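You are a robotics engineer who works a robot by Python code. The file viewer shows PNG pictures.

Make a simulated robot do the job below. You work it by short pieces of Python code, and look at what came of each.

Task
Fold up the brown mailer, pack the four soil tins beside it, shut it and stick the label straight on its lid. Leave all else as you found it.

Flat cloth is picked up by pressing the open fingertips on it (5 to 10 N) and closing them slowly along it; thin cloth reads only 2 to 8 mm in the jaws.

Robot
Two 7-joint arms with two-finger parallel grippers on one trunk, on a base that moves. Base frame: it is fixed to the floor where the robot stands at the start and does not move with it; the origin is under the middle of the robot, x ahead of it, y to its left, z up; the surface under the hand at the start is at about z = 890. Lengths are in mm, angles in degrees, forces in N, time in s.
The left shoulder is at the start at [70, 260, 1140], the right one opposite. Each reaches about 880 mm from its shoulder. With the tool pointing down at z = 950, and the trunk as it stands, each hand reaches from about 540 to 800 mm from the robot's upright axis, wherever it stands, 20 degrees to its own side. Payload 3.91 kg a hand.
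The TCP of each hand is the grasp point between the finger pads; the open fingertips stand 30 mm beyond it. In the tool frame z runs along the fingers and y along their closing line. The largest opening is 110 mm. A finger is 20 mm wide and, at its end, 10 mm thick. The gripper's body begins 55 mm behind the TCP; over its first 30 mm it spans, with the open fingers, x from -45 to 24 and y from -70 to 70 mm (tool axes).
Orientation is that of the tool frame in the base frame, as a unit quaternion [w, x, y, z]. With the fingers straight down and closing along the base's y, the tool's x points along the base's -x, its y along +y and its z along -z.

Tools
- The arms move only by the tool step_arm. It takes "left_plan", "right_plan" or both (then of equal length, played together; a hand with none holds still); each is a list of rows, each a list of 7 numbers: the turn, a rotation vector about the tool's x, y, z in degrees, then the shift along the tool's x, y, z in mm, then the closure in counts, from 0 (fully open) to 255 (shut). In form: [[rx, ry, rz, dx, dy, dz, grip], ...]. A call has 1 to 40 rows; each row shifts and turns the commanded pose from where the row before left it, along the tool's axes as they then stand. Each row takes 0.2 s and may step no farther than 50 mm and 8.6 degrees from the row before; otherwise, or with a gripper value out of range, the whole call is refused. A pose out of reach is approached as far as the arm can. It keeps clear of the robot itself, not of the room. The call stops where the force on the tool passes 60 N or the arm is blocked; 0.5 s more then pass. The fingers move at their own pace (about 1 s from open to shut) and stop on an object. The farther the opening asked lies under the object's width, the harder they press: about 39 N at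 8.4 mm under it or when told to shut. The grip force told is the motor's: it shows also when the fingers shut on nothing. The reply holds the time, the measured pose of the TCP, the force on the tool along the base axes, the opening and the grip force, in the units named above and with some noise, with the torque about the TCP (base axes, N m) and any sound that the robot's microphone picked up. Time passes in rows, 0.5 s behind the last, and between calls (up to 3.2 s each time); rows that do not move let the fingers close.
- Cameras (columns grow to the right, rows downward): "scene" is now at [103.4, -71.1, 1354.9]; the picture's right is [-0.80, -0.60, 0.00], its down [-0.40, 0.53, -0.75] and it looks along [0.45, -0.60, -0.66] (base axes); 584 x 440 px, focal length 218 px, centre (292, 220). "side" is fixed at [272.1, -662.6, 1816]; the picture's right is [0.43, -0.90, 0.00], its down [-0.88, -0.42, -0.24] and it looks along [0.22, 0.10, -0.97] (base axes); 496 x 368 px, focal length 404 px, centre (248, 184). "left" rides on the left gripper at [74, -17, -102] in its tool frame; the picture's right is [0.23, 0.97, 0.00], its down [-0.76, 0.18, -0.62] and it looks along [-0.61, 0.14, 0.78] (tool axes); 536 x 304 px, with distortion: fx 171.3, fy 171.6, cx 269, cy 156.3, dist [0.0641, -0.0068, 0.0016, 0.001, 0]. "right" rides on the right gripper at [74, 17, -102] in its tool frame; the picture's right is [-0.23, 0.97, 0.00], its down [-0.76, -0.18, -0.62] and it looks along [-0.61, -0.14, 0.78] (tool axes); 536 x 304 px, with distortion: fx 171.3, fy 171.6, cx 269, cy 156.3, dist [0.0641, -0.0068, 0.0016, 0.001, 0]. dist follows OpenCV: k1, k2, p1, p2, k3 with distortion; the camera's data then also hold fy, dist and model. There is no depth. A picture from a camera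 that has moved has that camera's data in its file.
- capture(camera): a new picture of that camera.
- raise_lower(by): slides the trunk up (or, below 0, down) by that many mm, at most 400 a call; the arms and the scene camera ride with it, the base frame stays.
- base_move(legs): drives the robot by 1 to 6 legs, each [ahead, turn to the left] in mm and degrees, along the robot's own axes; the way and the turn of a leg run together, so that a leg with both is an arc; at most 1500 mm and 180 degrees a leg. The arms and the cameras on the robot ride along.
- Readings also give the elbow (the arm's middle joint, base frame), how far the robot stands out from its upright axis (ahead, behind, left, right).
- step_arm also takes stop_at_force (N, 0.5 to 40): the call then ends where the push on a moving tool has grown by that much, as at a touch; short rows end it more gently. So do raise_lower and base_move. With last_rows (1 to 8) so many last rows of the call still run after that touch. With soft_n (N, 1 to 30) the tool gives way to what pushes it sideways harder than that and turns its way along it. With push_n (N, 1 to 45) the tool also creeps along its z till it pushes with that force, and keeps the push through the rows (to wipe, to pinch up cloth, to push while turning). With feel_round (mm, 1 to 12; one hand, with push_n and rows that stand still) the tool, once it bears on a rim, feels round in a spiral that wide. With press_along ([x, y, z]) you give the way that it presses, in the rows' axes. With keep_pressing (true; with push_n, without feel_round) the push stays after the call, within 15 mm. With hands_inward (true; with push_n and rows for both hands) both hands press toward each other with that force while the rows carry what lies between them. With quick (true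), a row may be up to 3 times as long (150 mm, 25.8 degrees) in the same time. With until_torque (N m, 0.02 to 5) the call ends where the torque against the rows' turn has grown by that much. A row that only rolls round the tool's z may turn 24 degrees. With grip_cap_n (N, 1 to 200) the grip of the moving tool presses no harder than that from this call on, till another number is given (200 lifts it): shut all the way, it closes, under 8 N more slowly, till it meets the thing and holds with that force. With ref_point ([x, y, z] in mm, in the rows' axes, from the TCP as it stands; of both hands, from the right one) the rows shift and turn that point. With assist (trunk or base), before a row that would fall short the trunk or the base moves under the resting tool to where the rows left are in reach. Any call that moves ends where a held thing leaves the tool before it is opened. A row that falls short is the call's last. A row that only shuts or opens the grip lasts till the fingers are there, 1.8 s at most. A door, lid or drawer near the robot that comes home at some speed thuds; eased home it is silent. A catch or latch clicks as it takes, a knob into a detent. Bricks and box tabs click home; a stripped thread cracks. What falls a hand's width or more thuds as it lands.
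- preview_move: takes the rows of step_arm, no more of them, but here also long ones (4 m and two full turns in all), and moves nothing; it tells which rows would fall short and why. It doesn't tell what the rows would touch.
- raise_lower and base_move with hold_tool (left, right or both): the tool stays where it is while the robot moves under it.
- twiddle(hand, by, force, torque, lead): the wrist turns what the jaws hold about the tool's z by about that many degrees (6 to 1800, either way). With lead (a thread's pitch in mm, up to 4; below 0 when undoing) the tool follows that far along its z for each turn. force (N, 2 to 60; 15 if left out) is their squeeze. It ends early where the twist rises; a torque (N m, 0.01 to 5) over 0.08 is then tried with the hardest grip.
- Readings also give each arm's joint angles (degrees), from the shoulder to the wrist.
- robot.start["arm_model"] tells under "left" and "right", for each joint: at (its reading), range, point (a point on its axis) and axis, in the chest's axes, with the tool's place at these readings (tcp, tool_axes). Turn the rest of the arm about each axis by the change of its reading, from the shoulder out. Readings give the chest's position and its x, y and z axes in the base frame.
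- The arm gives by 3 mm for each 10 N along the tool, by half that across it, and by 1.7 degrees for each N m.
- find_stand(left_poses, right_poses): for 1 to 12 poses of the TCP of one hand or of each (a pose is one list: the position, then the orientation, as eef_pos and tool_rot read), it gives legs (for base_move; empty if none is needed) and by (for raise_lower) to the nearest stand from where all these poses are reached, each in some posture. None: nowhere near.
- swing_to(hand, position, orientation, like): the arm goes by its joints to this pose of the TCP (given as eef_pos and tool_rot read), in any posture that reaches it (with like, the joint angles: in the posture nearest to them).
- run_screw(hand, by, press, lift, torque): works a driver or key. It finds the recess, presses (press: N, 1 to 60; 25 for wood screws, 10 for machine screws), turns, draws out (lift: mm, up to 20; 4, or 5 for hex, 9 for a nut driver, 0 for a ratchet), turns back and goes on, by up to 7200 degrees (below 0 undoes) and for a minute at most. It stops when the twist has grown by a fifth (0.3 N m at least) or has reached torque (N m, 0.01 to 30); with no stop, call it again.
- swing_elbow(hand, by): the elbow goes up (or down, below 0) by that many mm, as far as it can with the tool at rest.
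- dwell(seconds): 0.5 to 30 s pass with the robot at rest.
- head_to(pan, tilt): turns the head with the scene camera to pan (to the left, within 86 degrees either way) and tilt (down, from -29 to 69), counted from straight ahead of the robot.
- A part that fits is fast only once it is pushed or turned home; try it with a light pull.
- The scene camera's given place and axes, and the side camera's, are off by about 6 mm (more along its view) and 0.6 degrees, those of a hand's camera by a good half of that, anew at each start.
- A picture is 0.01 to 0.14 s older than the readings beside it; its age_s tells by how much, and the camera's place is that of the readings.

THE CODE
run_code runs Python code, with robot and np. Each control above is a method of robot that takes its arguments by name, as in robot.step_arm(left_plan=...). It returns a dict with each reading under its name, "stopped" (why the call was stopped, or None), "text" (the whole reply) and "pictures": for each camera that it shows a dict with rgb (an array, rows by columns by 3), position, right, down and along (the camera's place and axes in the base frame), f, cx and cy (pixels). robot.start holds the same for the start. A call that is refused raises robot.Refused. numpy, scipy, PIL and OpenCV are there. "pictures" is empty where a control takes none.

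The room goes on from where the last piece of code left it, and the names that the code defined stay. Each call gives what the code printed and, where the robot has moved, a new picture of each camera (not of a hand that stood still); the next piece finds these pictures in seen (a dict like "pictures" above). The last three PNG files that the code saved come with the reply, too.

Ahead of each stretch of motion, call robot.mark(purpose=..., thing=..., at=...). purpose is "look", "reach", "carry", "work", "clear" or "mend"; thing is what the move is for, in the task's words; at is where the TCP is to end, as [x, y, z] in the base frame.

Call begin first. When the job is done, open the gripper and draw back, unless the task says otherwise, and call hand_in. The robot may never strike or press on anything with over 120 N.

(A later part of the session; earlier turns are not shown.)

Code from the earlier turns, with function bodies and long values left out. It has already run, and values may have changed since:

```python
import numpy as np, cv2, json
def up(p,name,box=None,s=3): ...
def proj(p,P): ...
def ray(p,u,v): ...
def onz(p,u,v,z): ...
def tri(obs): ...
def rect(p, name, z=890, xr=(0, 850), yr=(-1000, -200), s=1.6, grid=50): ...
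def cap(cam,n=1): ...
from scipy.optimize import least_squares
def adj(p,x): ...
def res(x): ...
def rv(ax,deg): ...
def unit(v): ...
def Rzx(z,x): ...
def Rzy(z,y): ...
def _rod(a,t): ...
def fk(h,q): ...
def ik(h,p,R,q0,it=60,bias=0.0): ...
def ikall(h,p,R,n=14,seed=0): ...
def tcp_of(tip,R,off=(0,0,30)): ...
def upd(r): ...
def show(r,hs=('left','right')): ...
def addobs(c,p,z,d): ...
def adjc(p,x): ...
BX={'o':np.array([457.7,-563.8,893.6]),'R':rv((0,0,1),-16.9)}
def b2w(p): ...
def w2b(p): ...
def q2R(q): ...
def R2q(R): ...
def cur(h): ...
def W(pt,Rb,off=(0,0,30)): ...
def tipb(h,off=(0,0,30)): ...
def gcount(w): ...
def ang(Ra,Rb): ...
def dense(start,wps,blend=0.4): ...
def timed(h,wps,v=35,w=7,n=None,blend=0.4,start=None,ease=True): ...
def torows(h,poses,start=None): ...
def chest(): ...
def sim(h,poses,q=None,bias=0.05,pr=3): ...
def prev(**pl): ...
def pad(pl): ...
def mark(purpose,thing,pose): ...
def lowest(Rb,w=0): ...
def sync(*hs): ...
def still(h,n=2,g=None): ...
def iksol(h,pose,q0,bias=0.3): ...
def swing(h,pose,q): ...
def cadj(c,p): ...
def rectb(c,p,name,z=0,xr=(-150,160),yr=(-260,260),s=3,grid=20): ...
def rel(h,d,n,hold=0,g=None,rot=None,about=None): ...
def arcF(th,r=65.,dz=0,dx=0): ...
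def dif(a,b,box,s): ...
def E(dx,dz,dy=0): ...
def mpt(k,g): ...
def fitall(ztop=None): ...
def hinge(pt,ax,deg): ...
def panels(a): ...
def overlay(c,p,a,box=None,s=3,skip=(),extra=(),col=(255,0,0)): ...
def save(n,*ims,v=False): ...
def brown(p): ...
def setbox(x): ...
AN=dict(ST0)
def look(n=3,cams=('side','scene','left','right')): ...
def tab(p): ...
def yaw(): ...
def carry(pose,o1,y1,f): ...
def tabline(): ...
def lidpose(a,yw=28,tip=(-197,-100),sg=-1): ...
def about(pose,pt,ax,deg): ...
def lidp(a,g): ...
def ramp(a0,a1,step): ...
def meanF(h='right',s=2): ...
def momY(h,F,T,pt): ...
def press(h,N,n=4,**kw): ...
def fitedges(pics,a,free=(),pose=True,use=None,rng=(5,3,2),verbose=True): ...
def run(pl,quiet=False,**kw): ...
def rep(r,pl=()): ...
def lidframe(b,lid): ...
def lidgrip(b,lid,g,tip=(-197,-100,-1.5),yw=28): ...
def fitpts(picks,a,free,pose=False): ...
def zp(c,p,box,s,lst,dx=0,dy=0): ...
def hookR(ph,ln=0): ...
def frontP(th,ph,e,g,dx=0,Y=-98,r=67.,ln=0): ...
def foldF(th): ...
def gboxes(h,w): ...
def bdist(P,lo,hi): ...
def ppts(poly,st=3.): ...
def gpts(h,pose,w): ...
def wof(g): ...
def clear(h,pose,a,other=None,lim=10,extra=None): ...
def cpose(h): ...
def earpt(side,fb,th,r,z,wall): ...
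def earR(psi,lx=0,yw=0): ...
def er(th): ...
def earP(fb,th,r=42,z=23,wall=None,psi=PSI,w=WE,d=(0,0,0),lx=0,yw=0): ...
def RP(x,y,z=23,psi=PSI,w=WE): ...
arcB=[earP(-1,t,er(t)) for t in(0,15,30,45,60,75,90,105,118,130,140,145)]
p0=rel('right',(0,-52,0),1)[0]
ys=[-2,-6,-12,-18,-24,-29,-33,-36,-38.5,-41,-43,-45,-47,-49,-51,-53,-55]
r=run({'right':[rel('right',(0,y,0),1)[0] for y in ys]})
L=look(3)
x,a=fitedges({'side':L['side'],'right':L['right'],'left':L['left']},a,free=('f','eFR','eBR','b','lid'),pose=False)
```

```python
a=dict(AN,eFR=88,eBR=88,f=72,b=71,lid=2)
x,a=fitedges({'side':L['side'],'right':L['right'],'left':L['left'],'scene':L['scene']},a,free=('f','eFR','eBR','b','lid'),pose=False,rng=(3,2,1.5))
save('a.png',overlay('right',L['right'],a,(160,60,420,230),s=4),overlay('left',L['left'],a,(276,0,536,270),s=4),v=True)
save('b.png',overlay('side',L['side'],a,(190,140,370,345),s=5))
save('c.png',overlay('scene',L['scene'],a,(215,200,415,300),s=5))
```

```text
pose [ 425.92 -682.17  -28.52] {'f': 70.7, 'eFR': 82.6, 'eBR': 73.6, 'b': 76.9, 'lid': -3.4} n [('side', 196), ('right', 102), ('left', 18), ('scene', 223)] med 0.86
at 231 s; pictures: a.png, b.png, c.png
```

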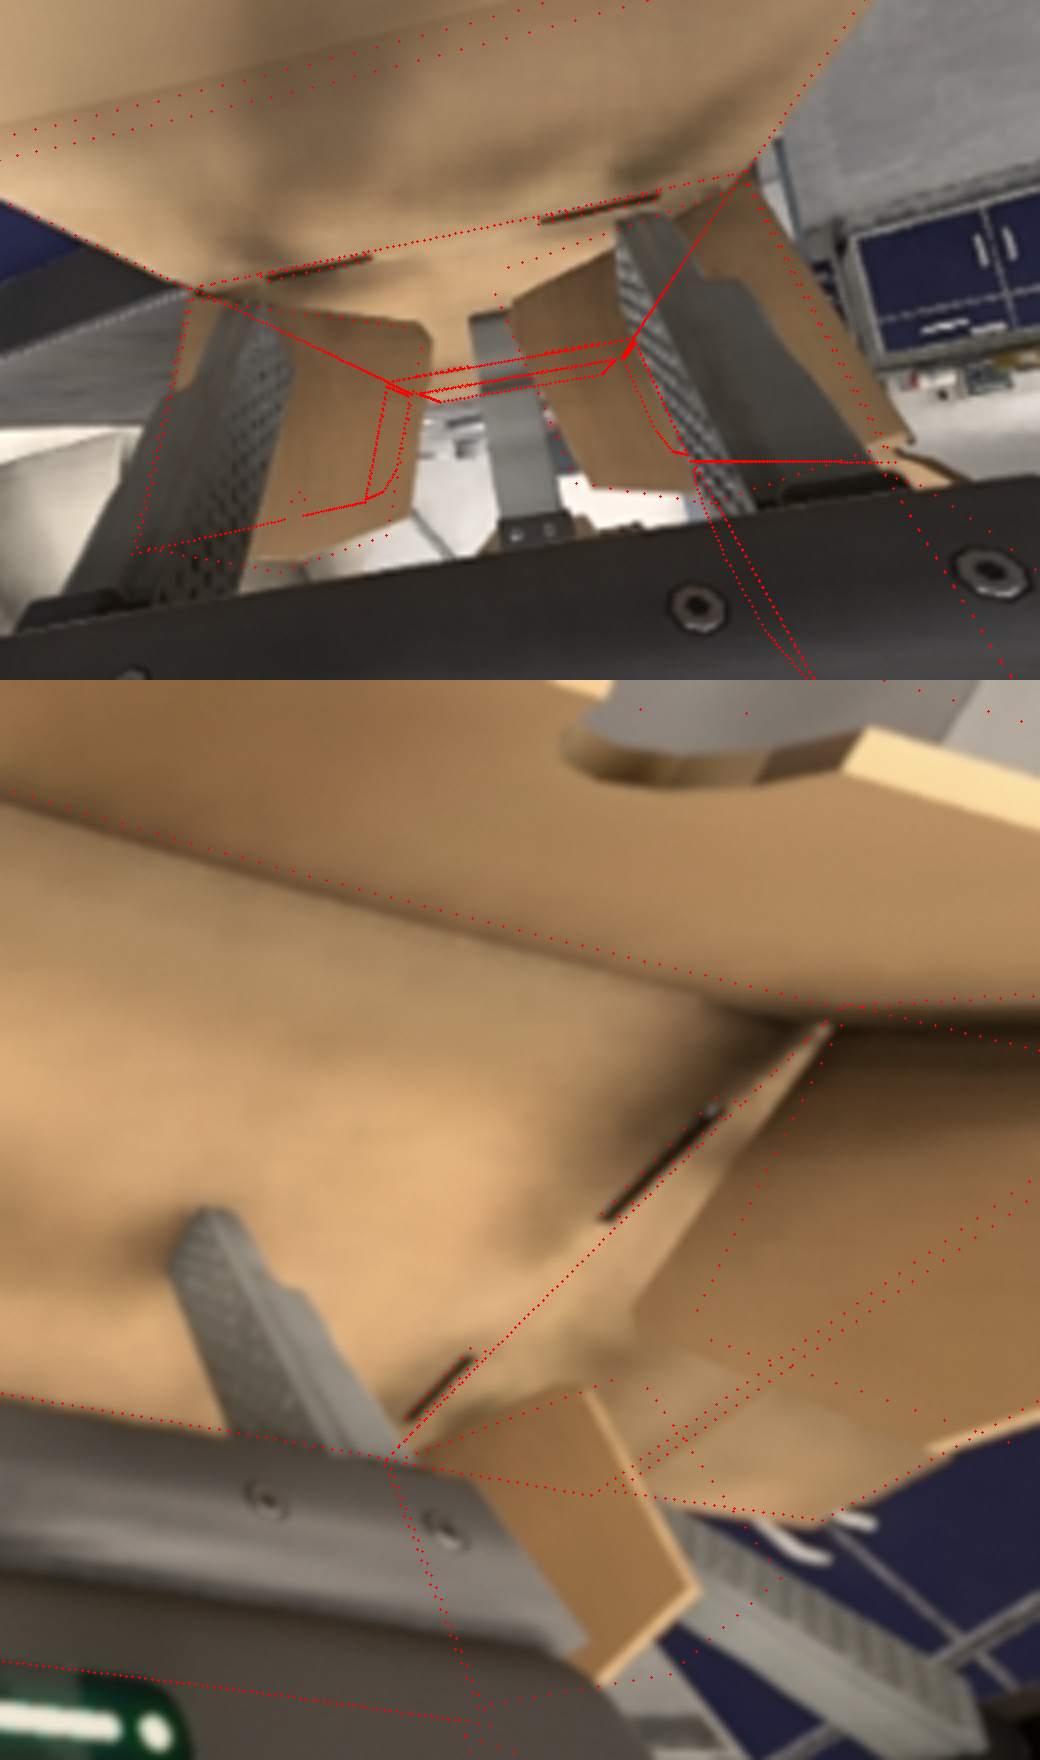

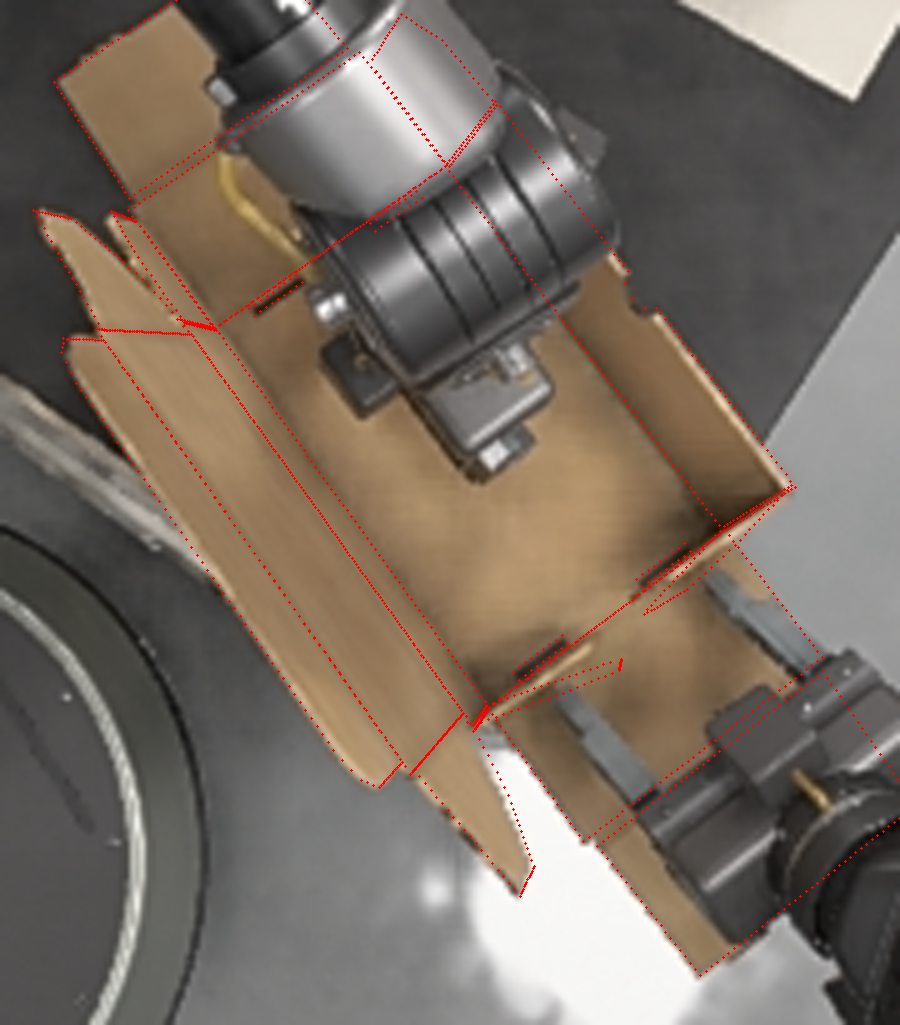

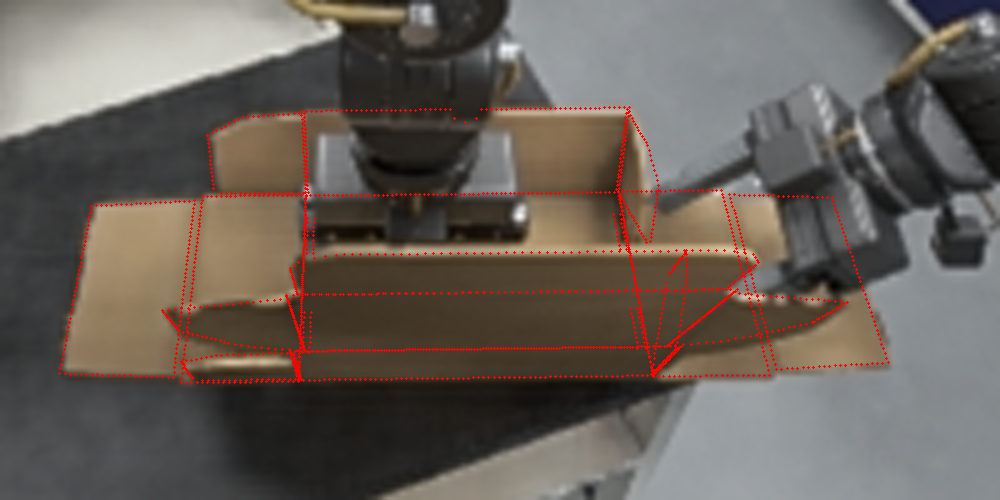

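```python
pk=zp('right',L['right'],(160,60),4,[('eBR',2,513,305),('eBR',3,590,485),('eFR',2,432,340),('eFR',3,413,515),('eFR',1,420,322)])+zp('left',L['left'],(276,0),4,[('eBR',2,588,1388),('eBR',3,695,1590),('eFR',1,634,1305)],dy=680)+zp('side',L['side'],(190,140),5,[('f',7,789,486),('eBR',3,590,648),('tuck',3,66,352),('dR',5,522,894),('dL',5,37,210)])
x,a=fitpts(pk,dict(a,eFR=88,eBR=88),('f','b','eFR','eBR','lid'))
AN.update(a)
save('a.png',overlay('right',L['right'],a,(160,60,420,230),s=4),overlay('left',L['left'],a,(276,0,536,270),s=4),v=True)
P=panels(a);print(P['eFR'].round(1));print(P['eBR'].round(1))
```

```text
[ 425.9 -682.2  -28.5] {'f': 74.2, 'b': 72.6, 'eFR': 92.6, 'eBR': 91.6, 'lid': 4.2} [-2.5  7.4 -0.5  3.2  0.9  0.3  0.3  0.5 -0.6 -0.2  0.2 -0.2  0.3 -0.
  0.3 -1.7  0.   1.2 -0.5 -2.7  4.8  4.1 -0.   0.2 -0.4 -0.1]
[[  67.7 -104.5    2.4]
 [  11.4 -101.8   18.3]
 [   7.9 -101.6   24. ]
 [  19.4 -101.6   64.9]
 [  46.2 -102.7   71.4]
 [  84.8 -104.5   63. ]]
[[ -67.7 -104.5    2.4]
 [ -11.9 -102.9   19.9]
 [  -8.5 -102.7   25.7]
 [ -21.2 -102.7   66.2]
 [ -48.2 -103.4   71.9]
 [ -86.6 -104.5   62.5]]
at 231 s; pictures: a.png
```

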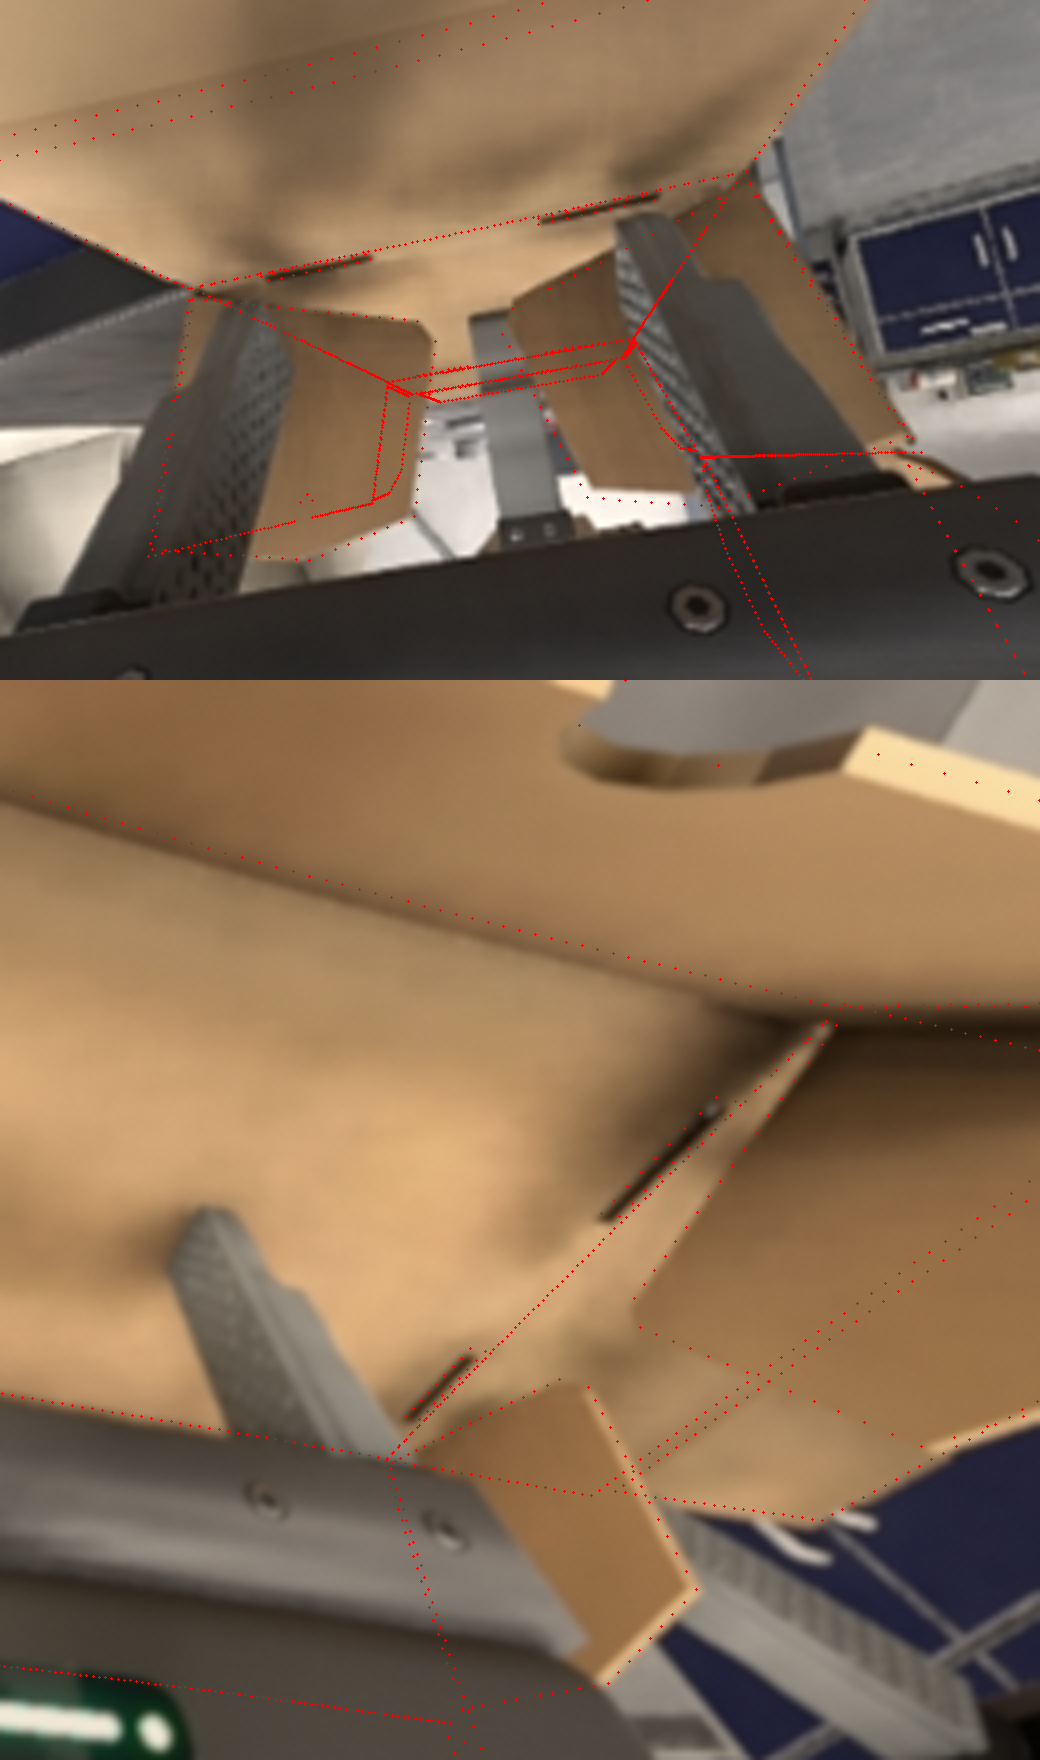

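```python
def TP(y,z,psi,w,x=0): return W((x,y,z),earR(psi))+(gcount(w),)
up1=[TP(-128,55,25,80),TP(-122,84,8,90),TP(-104,84,0,91),TP(-104,75,0,91)]
pU=timed('right',up1,v=16,w=6,blend=0.4)
for i,ps in enumerate(pU):print(i,w2b(ps[0]+ps[1]@[0,0,30]).round(),clear('right',ps,AN,cpose('left'),9))
def apex(b):t=np.radians(b);return 67+63*np.cos(t)-39.5*np.sin(t),63*np.sin(t)+39.5*np.cos(t)
pV=[TP(-104,73,0,90)]+[TP(-104,apex(b)[1]-0.3,0,2*(apex(min(b+1.5,87))[0]+1.5-5)) for b in np.linspace(73,87,11)]
pV+=[pV[-1]]*2
prev(right=pU+pV);
```

```text
0 [  -0. -123.   23.] []
1 [   0. -124.   30.] []
2 [   0. -125.   41.] []
3 [   0. -127.   51.] []
4 [  -0. -126.   61.] []
5 [   0. -124.   72.] []
6 [   0. -121.   81.] []
7 [   0. -111.   84.] []
8 [  -0. -104.   80.] ['eFR/f- 8', 'eBR/f+ 8']
9 [  -0. -104.   75.] ['eFR/f- 4', 'eBR/f+ 3']
every row is in reach
at 231 s; pictures: scene, side
```

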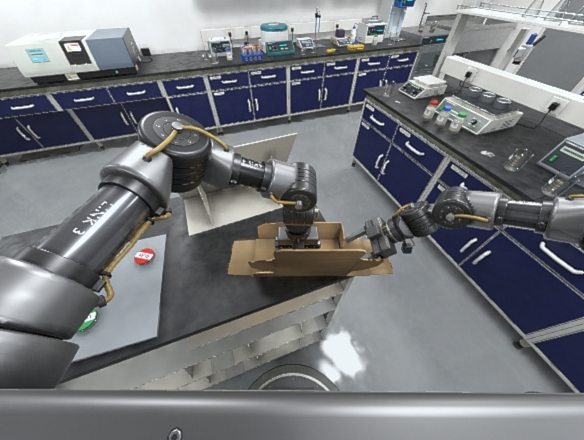

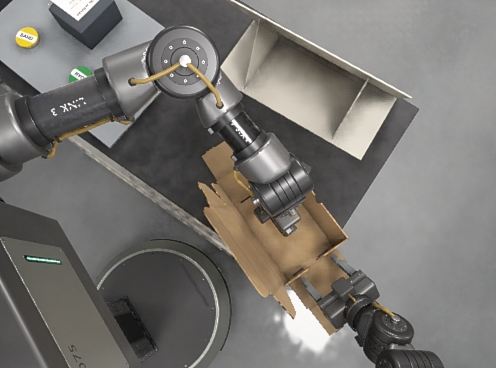

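```python
mark('reach','right ears of the brown mailer',pU[-1])
r=run({'right':timed('right',up1,v=16,w=6,blend=0.4)})
pV=[TP(-104,72.5,0,91)]+[TP(-104,apex(b)[1]-0.5,0,2*(apex(min(b+1,87))[0]+1.5-5)) for b in np.linspace(74,87,8)]
pV+=[pV[-1]]*3
mark('work','right ears of the brown mailer',pV[-1])
r=run({'right':pV},stop_at_force=14)
L=look(3)
a=dict(AN,f=86,b=86,eFR=90,eBR=90)
save('a.png',overlay('right',L['right'],a,s=2),overlay('left',L['left'],a,s=2),v=True)
save('b.png',overlay('side',L['side'],a,(190,140,370,345),s=5))
```

```text
t=233.7 stop=None []
  left tip [-5.2 37.1  0.3] F [-0.1 -0.  16.3] T [ 0.06 -0.   -0.05] w 99.0 g 0.1 q [  93   -5 -116   86  -64    4    3] elb [-34. 245. 398.] 
  right tip [  -0.6 -103.3   73.7] F [-0.1 -0.4 -0.6] T [ 0.04 -0.   -0.02] w 90.5 g 0.0 q [ 102   20 -114  108  -68    4   85] elb [ -63. -311.  460.]  err [-0.9  0.8 -1.3] 0.7deg
t=237.1 stop=None []
  left tip [-5.1 37.1  0.3] F [ 0.9  2.1 16.4] T [ 0.04 -0.   -0.11] w 99.0 g 0.1 q [  93   -5 -116   86  -64    4    3] elb [-40. 250. 399.] 
  right tip [   0.  -102.9   67.5] F [-2.1 -0.7  8.4] T [-0.03 -0.14 -0.02] w 54.3 g 0.1 q [ 101   20 -114  107  -68    3   85] elb [ -62. -311.  447.]  err [-0.4  1.3  3. ] 1.0deg
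at 237 s; pictures: scene, right, side, a.png, b.png
```

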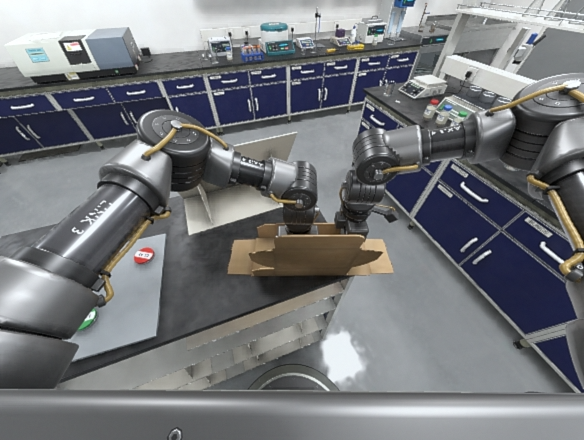

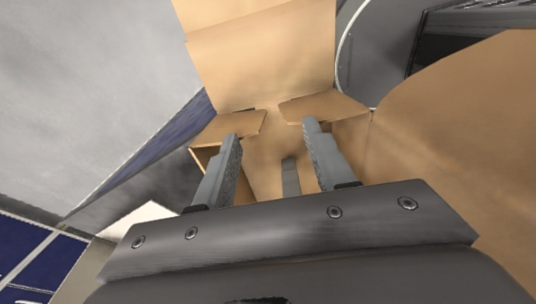

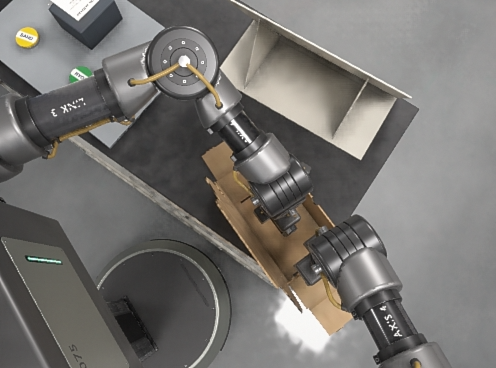

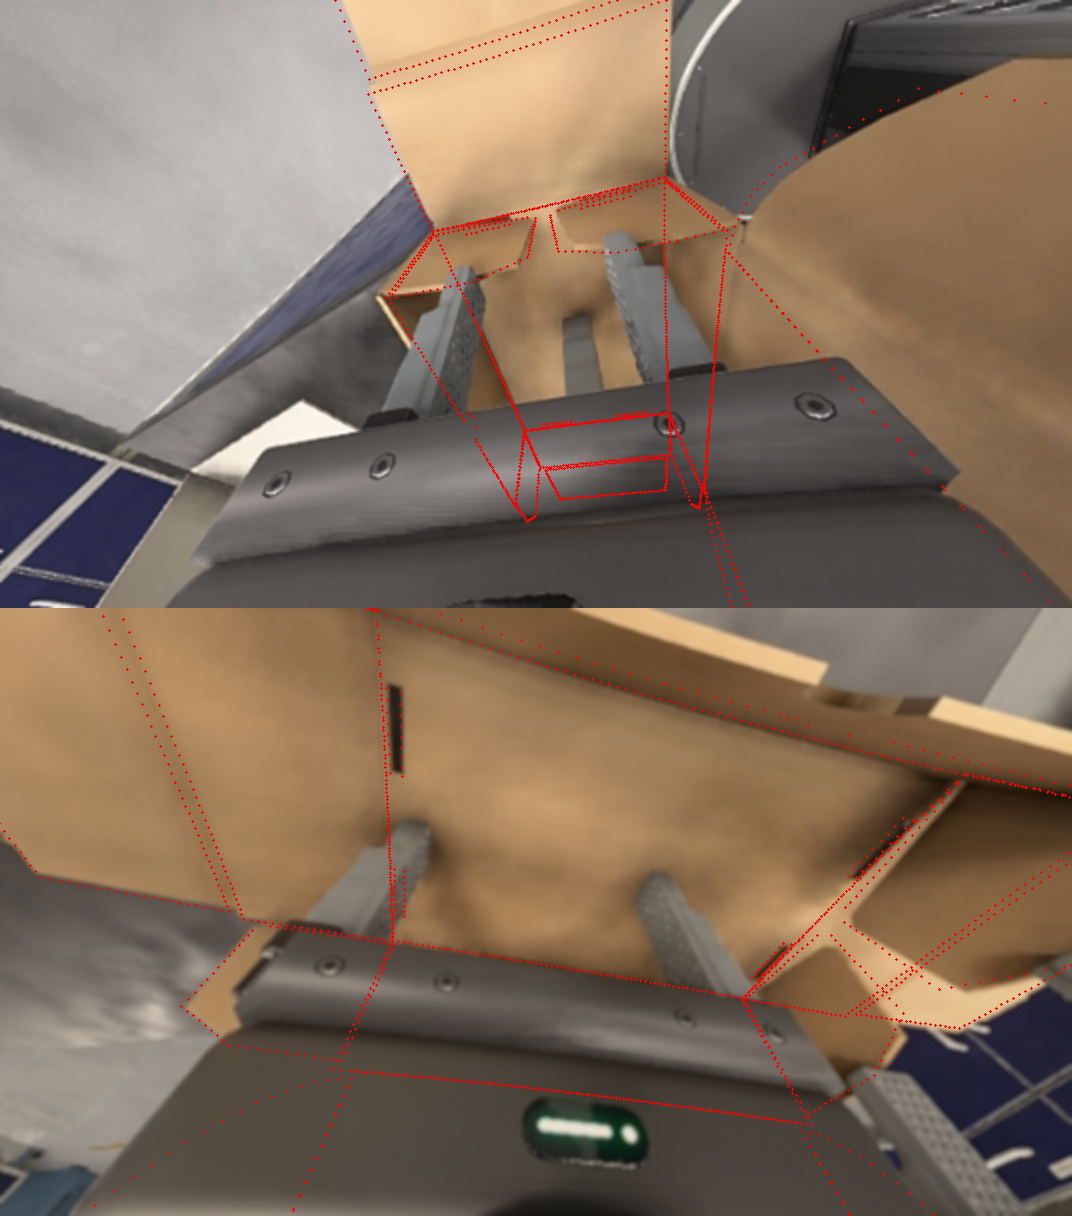

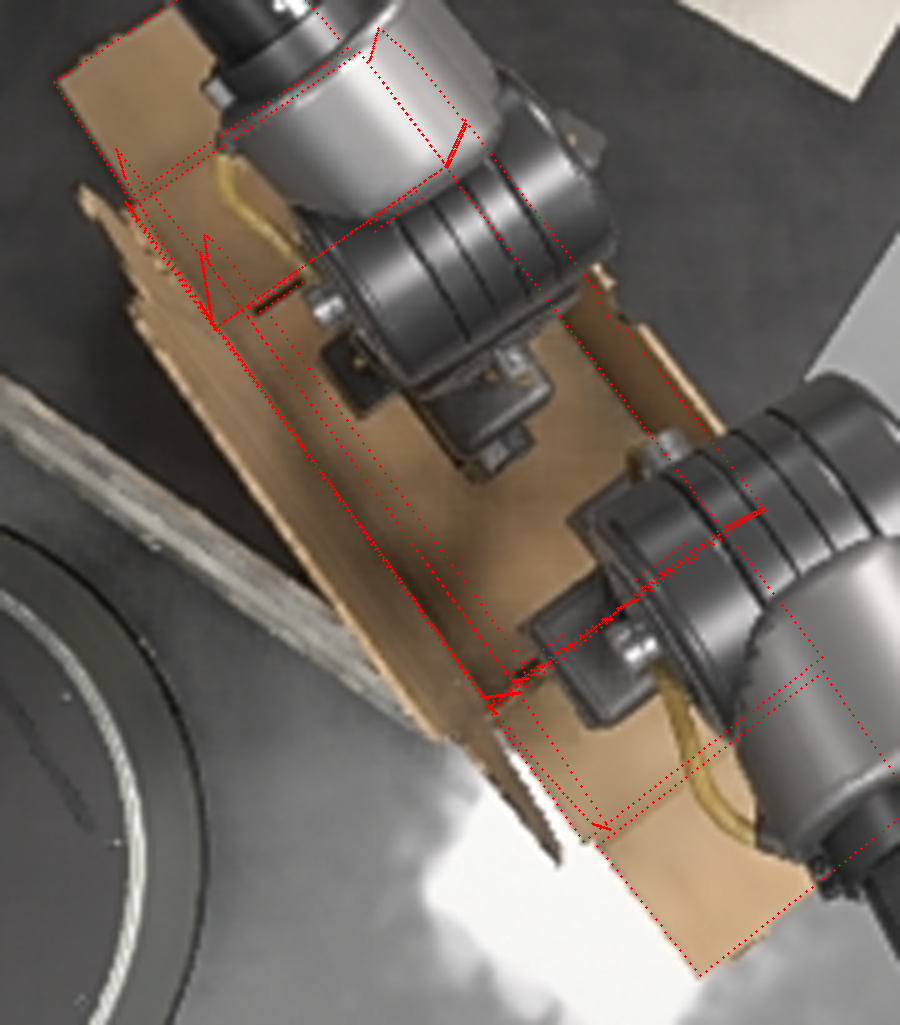

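```python
AN.update(f=83,b=82,eFR=90,eBR=90,lid=2)
def sideG(o,i):
    e=lambda t:np.array([np.cos(np.radians(t)),np.sin(np.radians(t))]);n=lambda t:np.array([np.sin(np.radians(t)),-np.cos(np.radians(t))])
    H=np.array([106,-1.5]);A=H+70*e(o);B=A+6*e(o+i/2)
    return H,A,B,e(o),n(o),e(o+i),n(o+i)
def sideR(s,psi): return Rzx((0,-s*np.sin(np.radians(psi)),-np.cos(np.radians(psi))),(1,0,0))
def sideP(s,o,i,psi,w,r=40,X=0,gap=0,info=False):
    "inner finger on the inner wall's outer face"
    H,A,B,do,no,di,ni=sideG(o,i);R=sideR(s,psi);to3=lambda v:np.array([0,s*v[0],v[1]])
    cs=[np.array([0,s*w/2,30.]),np.array([0,s*(w/2+10),30.])];k=int(np.argmin([(R@c)@to3(ni) for c in cs]))
    pt=to3(B+(r+6*k)*di+(1.5+gap)*ni)+[X,0,0]
    if info:
        oc=[pt+R@(np.array([0,-s*y,30.])-cs[k]) for y in(w/2,w/2+10)]
        return k,pt.round(0),min((c-to3(H))@to3(no)-1.5 for c in oc),70-(oc[0]-to3(H))@to3(do)
    return W(pt,R,cs[k])+(gcount(w),)
def Vw(o,i,r=40):
    H,A,B,do,no,di,ni=sideG(o,i);return np.linalg.norm(B+r*di+1.5*ni-(A-r*do+1.5*no))
KF=[(0,0,70,70),(12,8,70,70),(28,18,68,70),(45,27,65,70),(62,34,61,70),(77,42,57,70),(85,58,52,70),(85,78,47,70),(86,96,41,66),(88,115,32,55),(90,135,22,41),(90,152,14,29),(90,165,7.5,20)]
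for o,i,ps,w in KF:
    k,pt,c,ro=sideP(-1,o,i,ps,w,info=True)
    print((o,i,ps,w),'Vw %.0f'%Vw(o,i),k,pt,'outer gap %.1f r_o %.0f'%(c,ro),[c for c in clear('right',sideP(-1,o,i,ps,w),dict(AN,oR=o,iR=i),cpose('left'),12) if c[:2] not in('iR',)])
    if 60<i<120:print('    H vs inner wall',[c for c in clear('left',cpose('left'),dict(AN,oR=o,iR=i),None,15) if c[:2]=='iR'])
app=[TP(-106,82,0,54),W((0,-200,80),rv((1,0,0),25)@rv((0,0,1),40)@earR(0))+(gcount(62),),W((0,-296,10),rv((1,0,0),58)@rv((0,0,1),80)@earR(0))+(gcount(70),)]
h0=sideP(-1,0,0,70,70,gap=22);h00=(h0[0]+BX['R']@[0,-42,3],h0[1],h0[2])
pAp=timed('right',app+[h00,h0],v=32,w=8,blend=0.4)
for i,ps in enumerate(pAp):print(i,w2b(ps[0]+ps[1]@[0,-wof(ps[2])/2-10,30]).round(),clear('right',ps,AN,cpose('left'),14))
q=sim('right',pAp,pr=4);q=sim('right',[sideP(-1,*k) for k in KF],q,pr=2)
```

```text
(0, 0, 70, 70) Vw 86 1 [   0. -228.   -3.] outer gap 75.2 r_o -79 []
(12, 8, 70, 70) Vw 86 1 [   0. -224.   29.] outer gap 72.4 r_o -63 []
(28, 18, 68, 70) Vw 85 1 [   0. -206.   67.] outer gap 64.3 r_o -42 []
(45, 27, 65, 70) Vw 84 1 [   0. -174.   96.] outer gap 52.7 r_o -20 []
(62, 34, 61, 70) Vw 83 1 [   0. -137.  112.] outer gap 39.4 r_o -1 []
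(77, 42, 57, 70) Vw 82 1 [   0. -100.  114.] outer gap 24.2 r_o 15 []
(85, 58, 52, 70) Vw 77 0 [  0. -79.  99.] outer gap 10.2 r_o 23 ['oR/f+ 12']
(85, 78, 47, 70) Vw 70 0 [  0. -71.  86.] outer gap 7.9 r_o 32 ['oR/f+ 10']
    H vs inner wall ['iR/body 13']
(86, 96, 41, 66) Vw 62 0 [  0. -67.  73.] outer gap 6.8 r_o 38 ['eFR/f+ 12', 'oR/f+ 9']
    H vs inner wall ['iR/k+ 10']
(88, 115, 32, 55) Vw 52 0 [  0. -66.  58.] outer gap 4.2 r_o 40 ['eFR/f+ 8', 'eBR/f+ 8', 'oR/f+ 6']
    H vs inner wall ['iR/k+ 13']
(90, 135, 22, 41) Vw 39 0 [  0. -71.  44.] outer gap 1.6 r_o 40 ['eFR/f+ 5', 'eBR/f+ 5', 'oR/f+ 3']
(90, 152, 14, 29) Vw 28 0 [  0. -80.  35.] outer gap 0.7 r_o 40 ['eFR/f+ 4', 'eBR/f+ 4', 'oR/f+ 3']
(90, 165, 7.5, 20) Vw 19 0 [  0. -88.  31.] outer gap 0.6 r_o 40 ['eFR/f+ 4', 'eBR/f+ 4', 'oR/f+ 2']
0 [  37. -105.   74.] ['eFR/f- 7', 'eBR/f+ 6']
1 [  38. -113.   81.] ['eFR/f- 14', 'eBR/f+ 13']
2 [  38. -125.   83.] ['dR/body 9']
3 [  38. -137.   84.] ['dR/body 5']
4 [  37. -149.   86.] []
5 [  35. -161.   87.] []
6 [  33. -173.   86.] []
7 [  31. -187.   83.] []
8 [  28. -200.   78.] []
9 [  24. -215.   72.] []
10 [  21. -229.   66.] []
11 [  16. -245.   58.] []
12 [  11. -259.   47.] []
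13 [   6. -270.   30.] []
14 [   3. -271.    3.] []
15 [   0. -259.  -22.] []
16 [  -0. -238.  -24.] []
17 [  -0. -228.  -25.] []
0 [ 102   20 -114  107  -68    5   84] err 0.0 marg 16 elbow [ -69. -313.  456.] wr [  -7. -104.  371.]
4 [  99   41 -112  111  -58    5   44] err 0.0 marg 26 elbow [-130. -435.  434.] wr [ -16. -242.  367.]
8 [  89   58 -107  103  -46   18   -4] err 0.0 marg 38 elbow [-208. -511.  381.] wr [ -30. -378.  309.]
12 [  73   60 -105   80  -34   48  -46] err 0.0 marg 42 elbow [-232. -520.  326.] wr [ -34. -478.  207.]
16 [  56   48 -101   57  -22   67  -63] err 0.0 marg 46 elbow [-206. -466.  236.] wr [ -32. -466.   79.]
17 [  56   48 -100   59  -23   66  -63] err 0.0 marg 47 elbow [-206. -466.  234.] wr [ -32. -459.   78.]
0 [ 57  50 -98  63 -25  63 -63] err 0.0 marg 49 elbow [-212. -478.  248.] wr [ -32. -462.  100.]
2 [ 62  57 -93  80 -31  53 -57] err 0.0 marg 53 elbow [-230. -508.  287.] wr [ -34. -450.  173.]
4 [ 67  57 -87  97 -36  35 -46] err 0.0 marg 47 elbow [-221. -508.  306.] wr [ -31. -391.  238.]
6 [ 70  51 -87 103 -41  20 -39] err 0.0 marg 41 elbow [-185. -481.  308.] wr [ -21. -321.  265.]
8 [ 74  46 -89 105 -49  10 -35] err 0.0 marg 35 elbow [-158. -458.  316.] wr [ -11. -280.  280.]
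10 [ 81  36 -94 106 -63   0 -24] err 0.0 marg 21 elbow [-110. -405.  345.] wr [   0. -202.  312.]
12 [  87   27 -101  104  -71   -3  -15] err 0.0 marg 13 elbow [ -78. -352.  374.] wr [   4. -138.  324.]
at 237 s; pictures: none, as the robot has not moved
```

```python
app=[TP(-105,82,0,54),W((28,-200,82),rv((1,0,0),25)@rv((0,0,1),35)@earR(0))+(gcount(62),),W((8,-296,10),rv((1,0,0),58)@rv((0,0,1),80)@earR(0))+(gcount(70),)]
pAp=timed('right',app+[h00,h0],v=32,w=8,blend=0.4)
print([clear('right',ps,AN,cpose('left'),12) for ps in pAp[2:]])
mark('reach','right side wall of the brown mailer',h0)
r=run({'right':pAp})
ph1=[sideP(-1,*k) for k in KF[:7]]
mark('work','right side wall of the brown mailer',ph1[-1])
r=run({'right':timed('right',ph1,v=13,blend=0.45)})
L=look(3)
a=dict(AN,oR=85,iR=58)
save('a.png',overlay('right',L['right'],a,s=2),overlay('left',L['left'],a,s=2),v=True)
save('b.png',overlay('side',L['side'],a,(190,140,370,345),s=5))
```

```text
[[], [], [], [], [], [], [], [], [], [], [], [], [], [], [], []]
t=241.2 stop=None []
  left tip [-5.2 37.2  0.3] F [-0.3  1.3 16.2] T [ 0.07  0.02 -0.06] w 99.0 g 0.1 q [  93   -5 -116   86  -63    4    3] elb [-36. 246. 398.] 
  right tip [   1. -243.  -67.] F [-0.9  0.2  0.1] T [-0.01  0.03  0.01] w 69.7 g 0.0 q [  59   48 -111   61   -3   65  -49] elb [-203. -470.  244.]  err [1.1 0.5 0.5] 0.9deg
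t=245.9 stop=None []
  left tip [-5.1 37.1  0.3] F [-0.6  2.8 16.2] T [ 0.01  0.04 -0.04] w 99.4 g 0.0 q [  93   -5 -116   86  -64    4    3] elb [-34. 248. 396.] 
  right tip [  0.7 -99.6  71.4] F [-0.4 -3.7  0.2] T [ 0.08  0.01 -0.01] w 69.4 g 0.0 q [  87   49 -115  105  -21   22  -32] elb [-160. -478.  370.]  err [0.5 0.7 0.1] 0.9deg
at 246 s; pictures: scene, right, side, a.png, b.png
```

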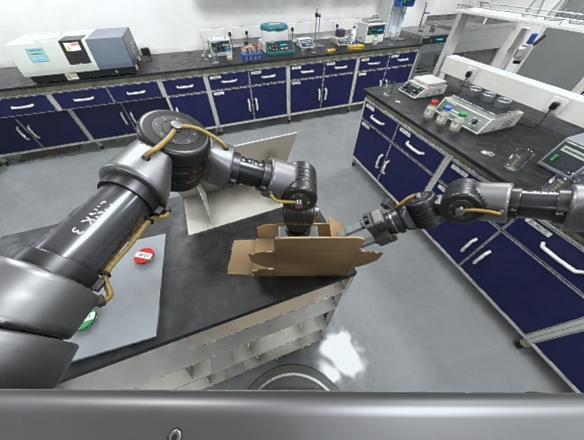

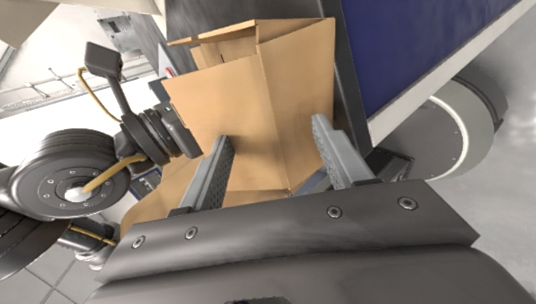

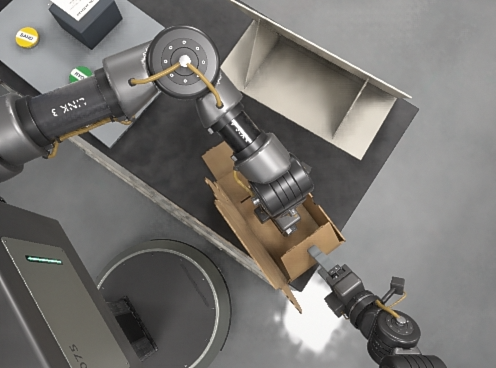

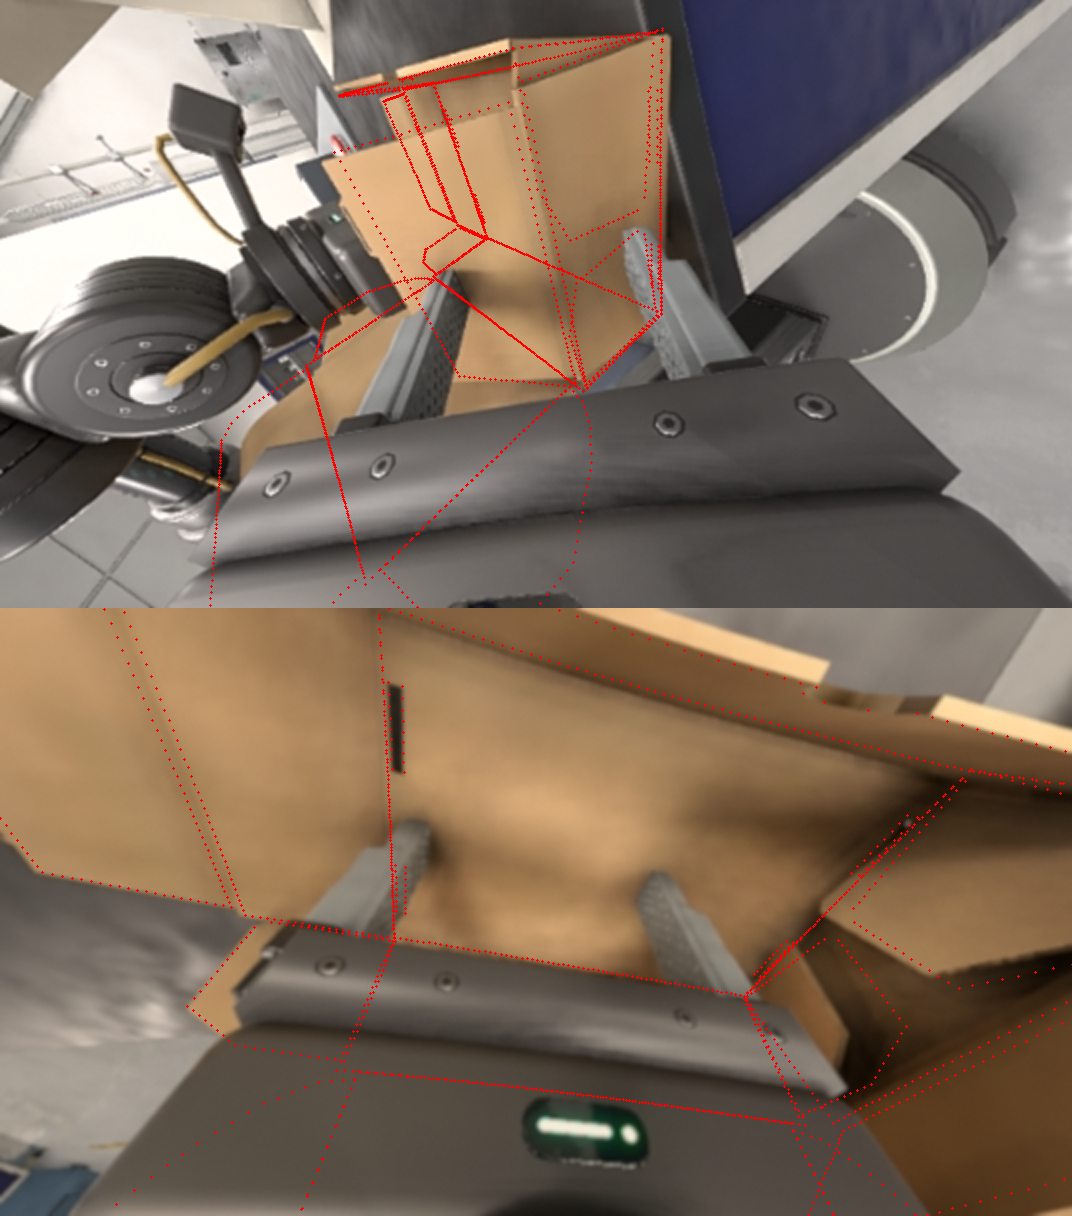

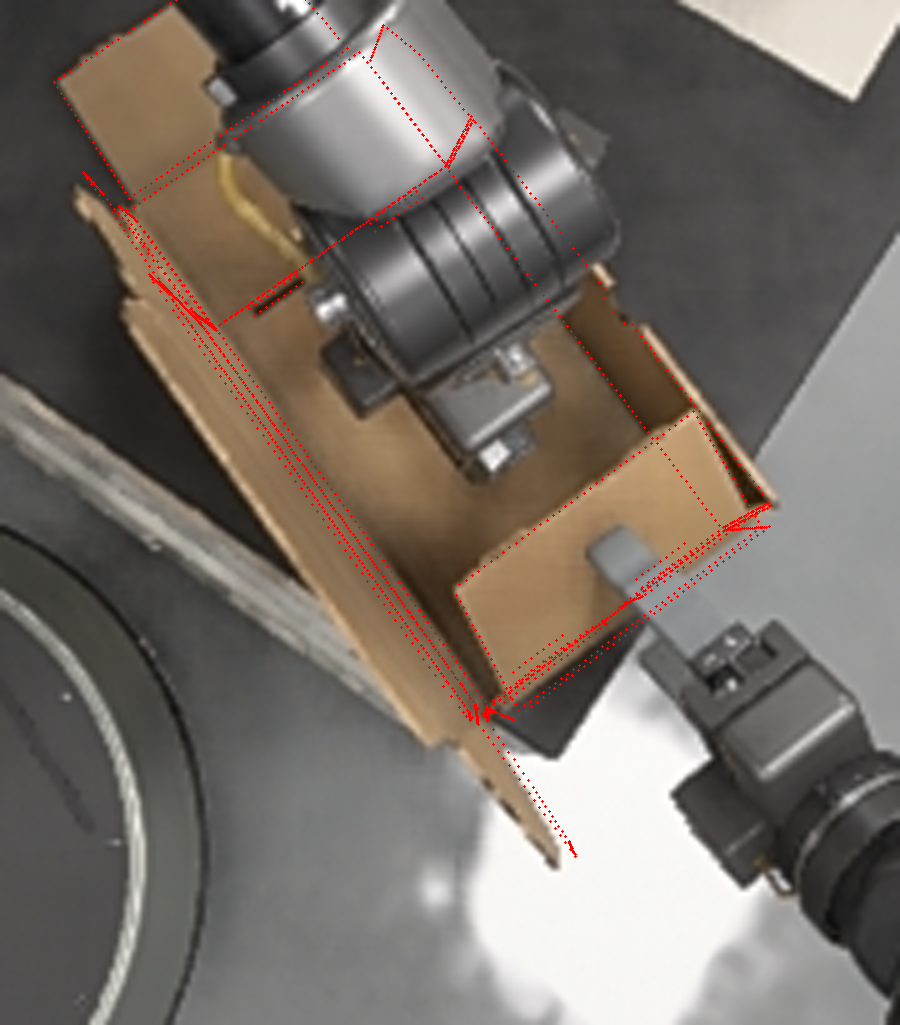

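```python
def fitside(s,picks,o,i):
    "picks: (cam,pic,kind,X,u,v); kind 'tip' or 'top' on the outer face"
    def P(x,kind,X):
        H,A,B,do,no,di,ni=sideG(*x);p={'tip':B+67.5*di+1.5*ni,'top':A+1.5*no,'B':B+1.5*ni}[kind];return b2w((X,s*p[0],p[1]))
    f=lambda x:np.concatenate([proj(cadj(c,p),P(x,k,X))[0]-(u,v) for c,p,k,X,u,v in picks])
    r=least_squares(f,[o,i]);print(r.x.round(1),r.fun.round(1));return r.x
o,i=fitside(-1,[('right',L['right'],'tip',60.7,322/2,160/2),('right',L['right'],'top',67.7,514/2,92/2),('side',L['side'],'tip',60.7,190+697/5,140+410/5),('side',L['side'],'tip',-60.7,190+455/5,140+590/5)],90,45)
H,A,B,do,no,di,ni=sideG(o,i)
for y in(35,45):
    t=tipb('right',(0,-y,30));v=np.array([-t[1],t[2]])-B;print(t.round(1),'r',(v@di).round(1),'off',(v@ni).round(1))
up(L['right'],'a.png',(140,0,360,210),5)
up(L['left'],'b.png',(356,60,536,304),5)
```

```text
[90.5 47. ] [-1.4 -1.5  0.5 -4.9 -0.5 -0.5 -0.4 -0.8]
[  0.3 -77.9  98.9] r 35.3 off 1.5
[  0.2 -71.7 106.7] r 45.1 off 3.1
at 246 s; pictures: a.png, b.png
```

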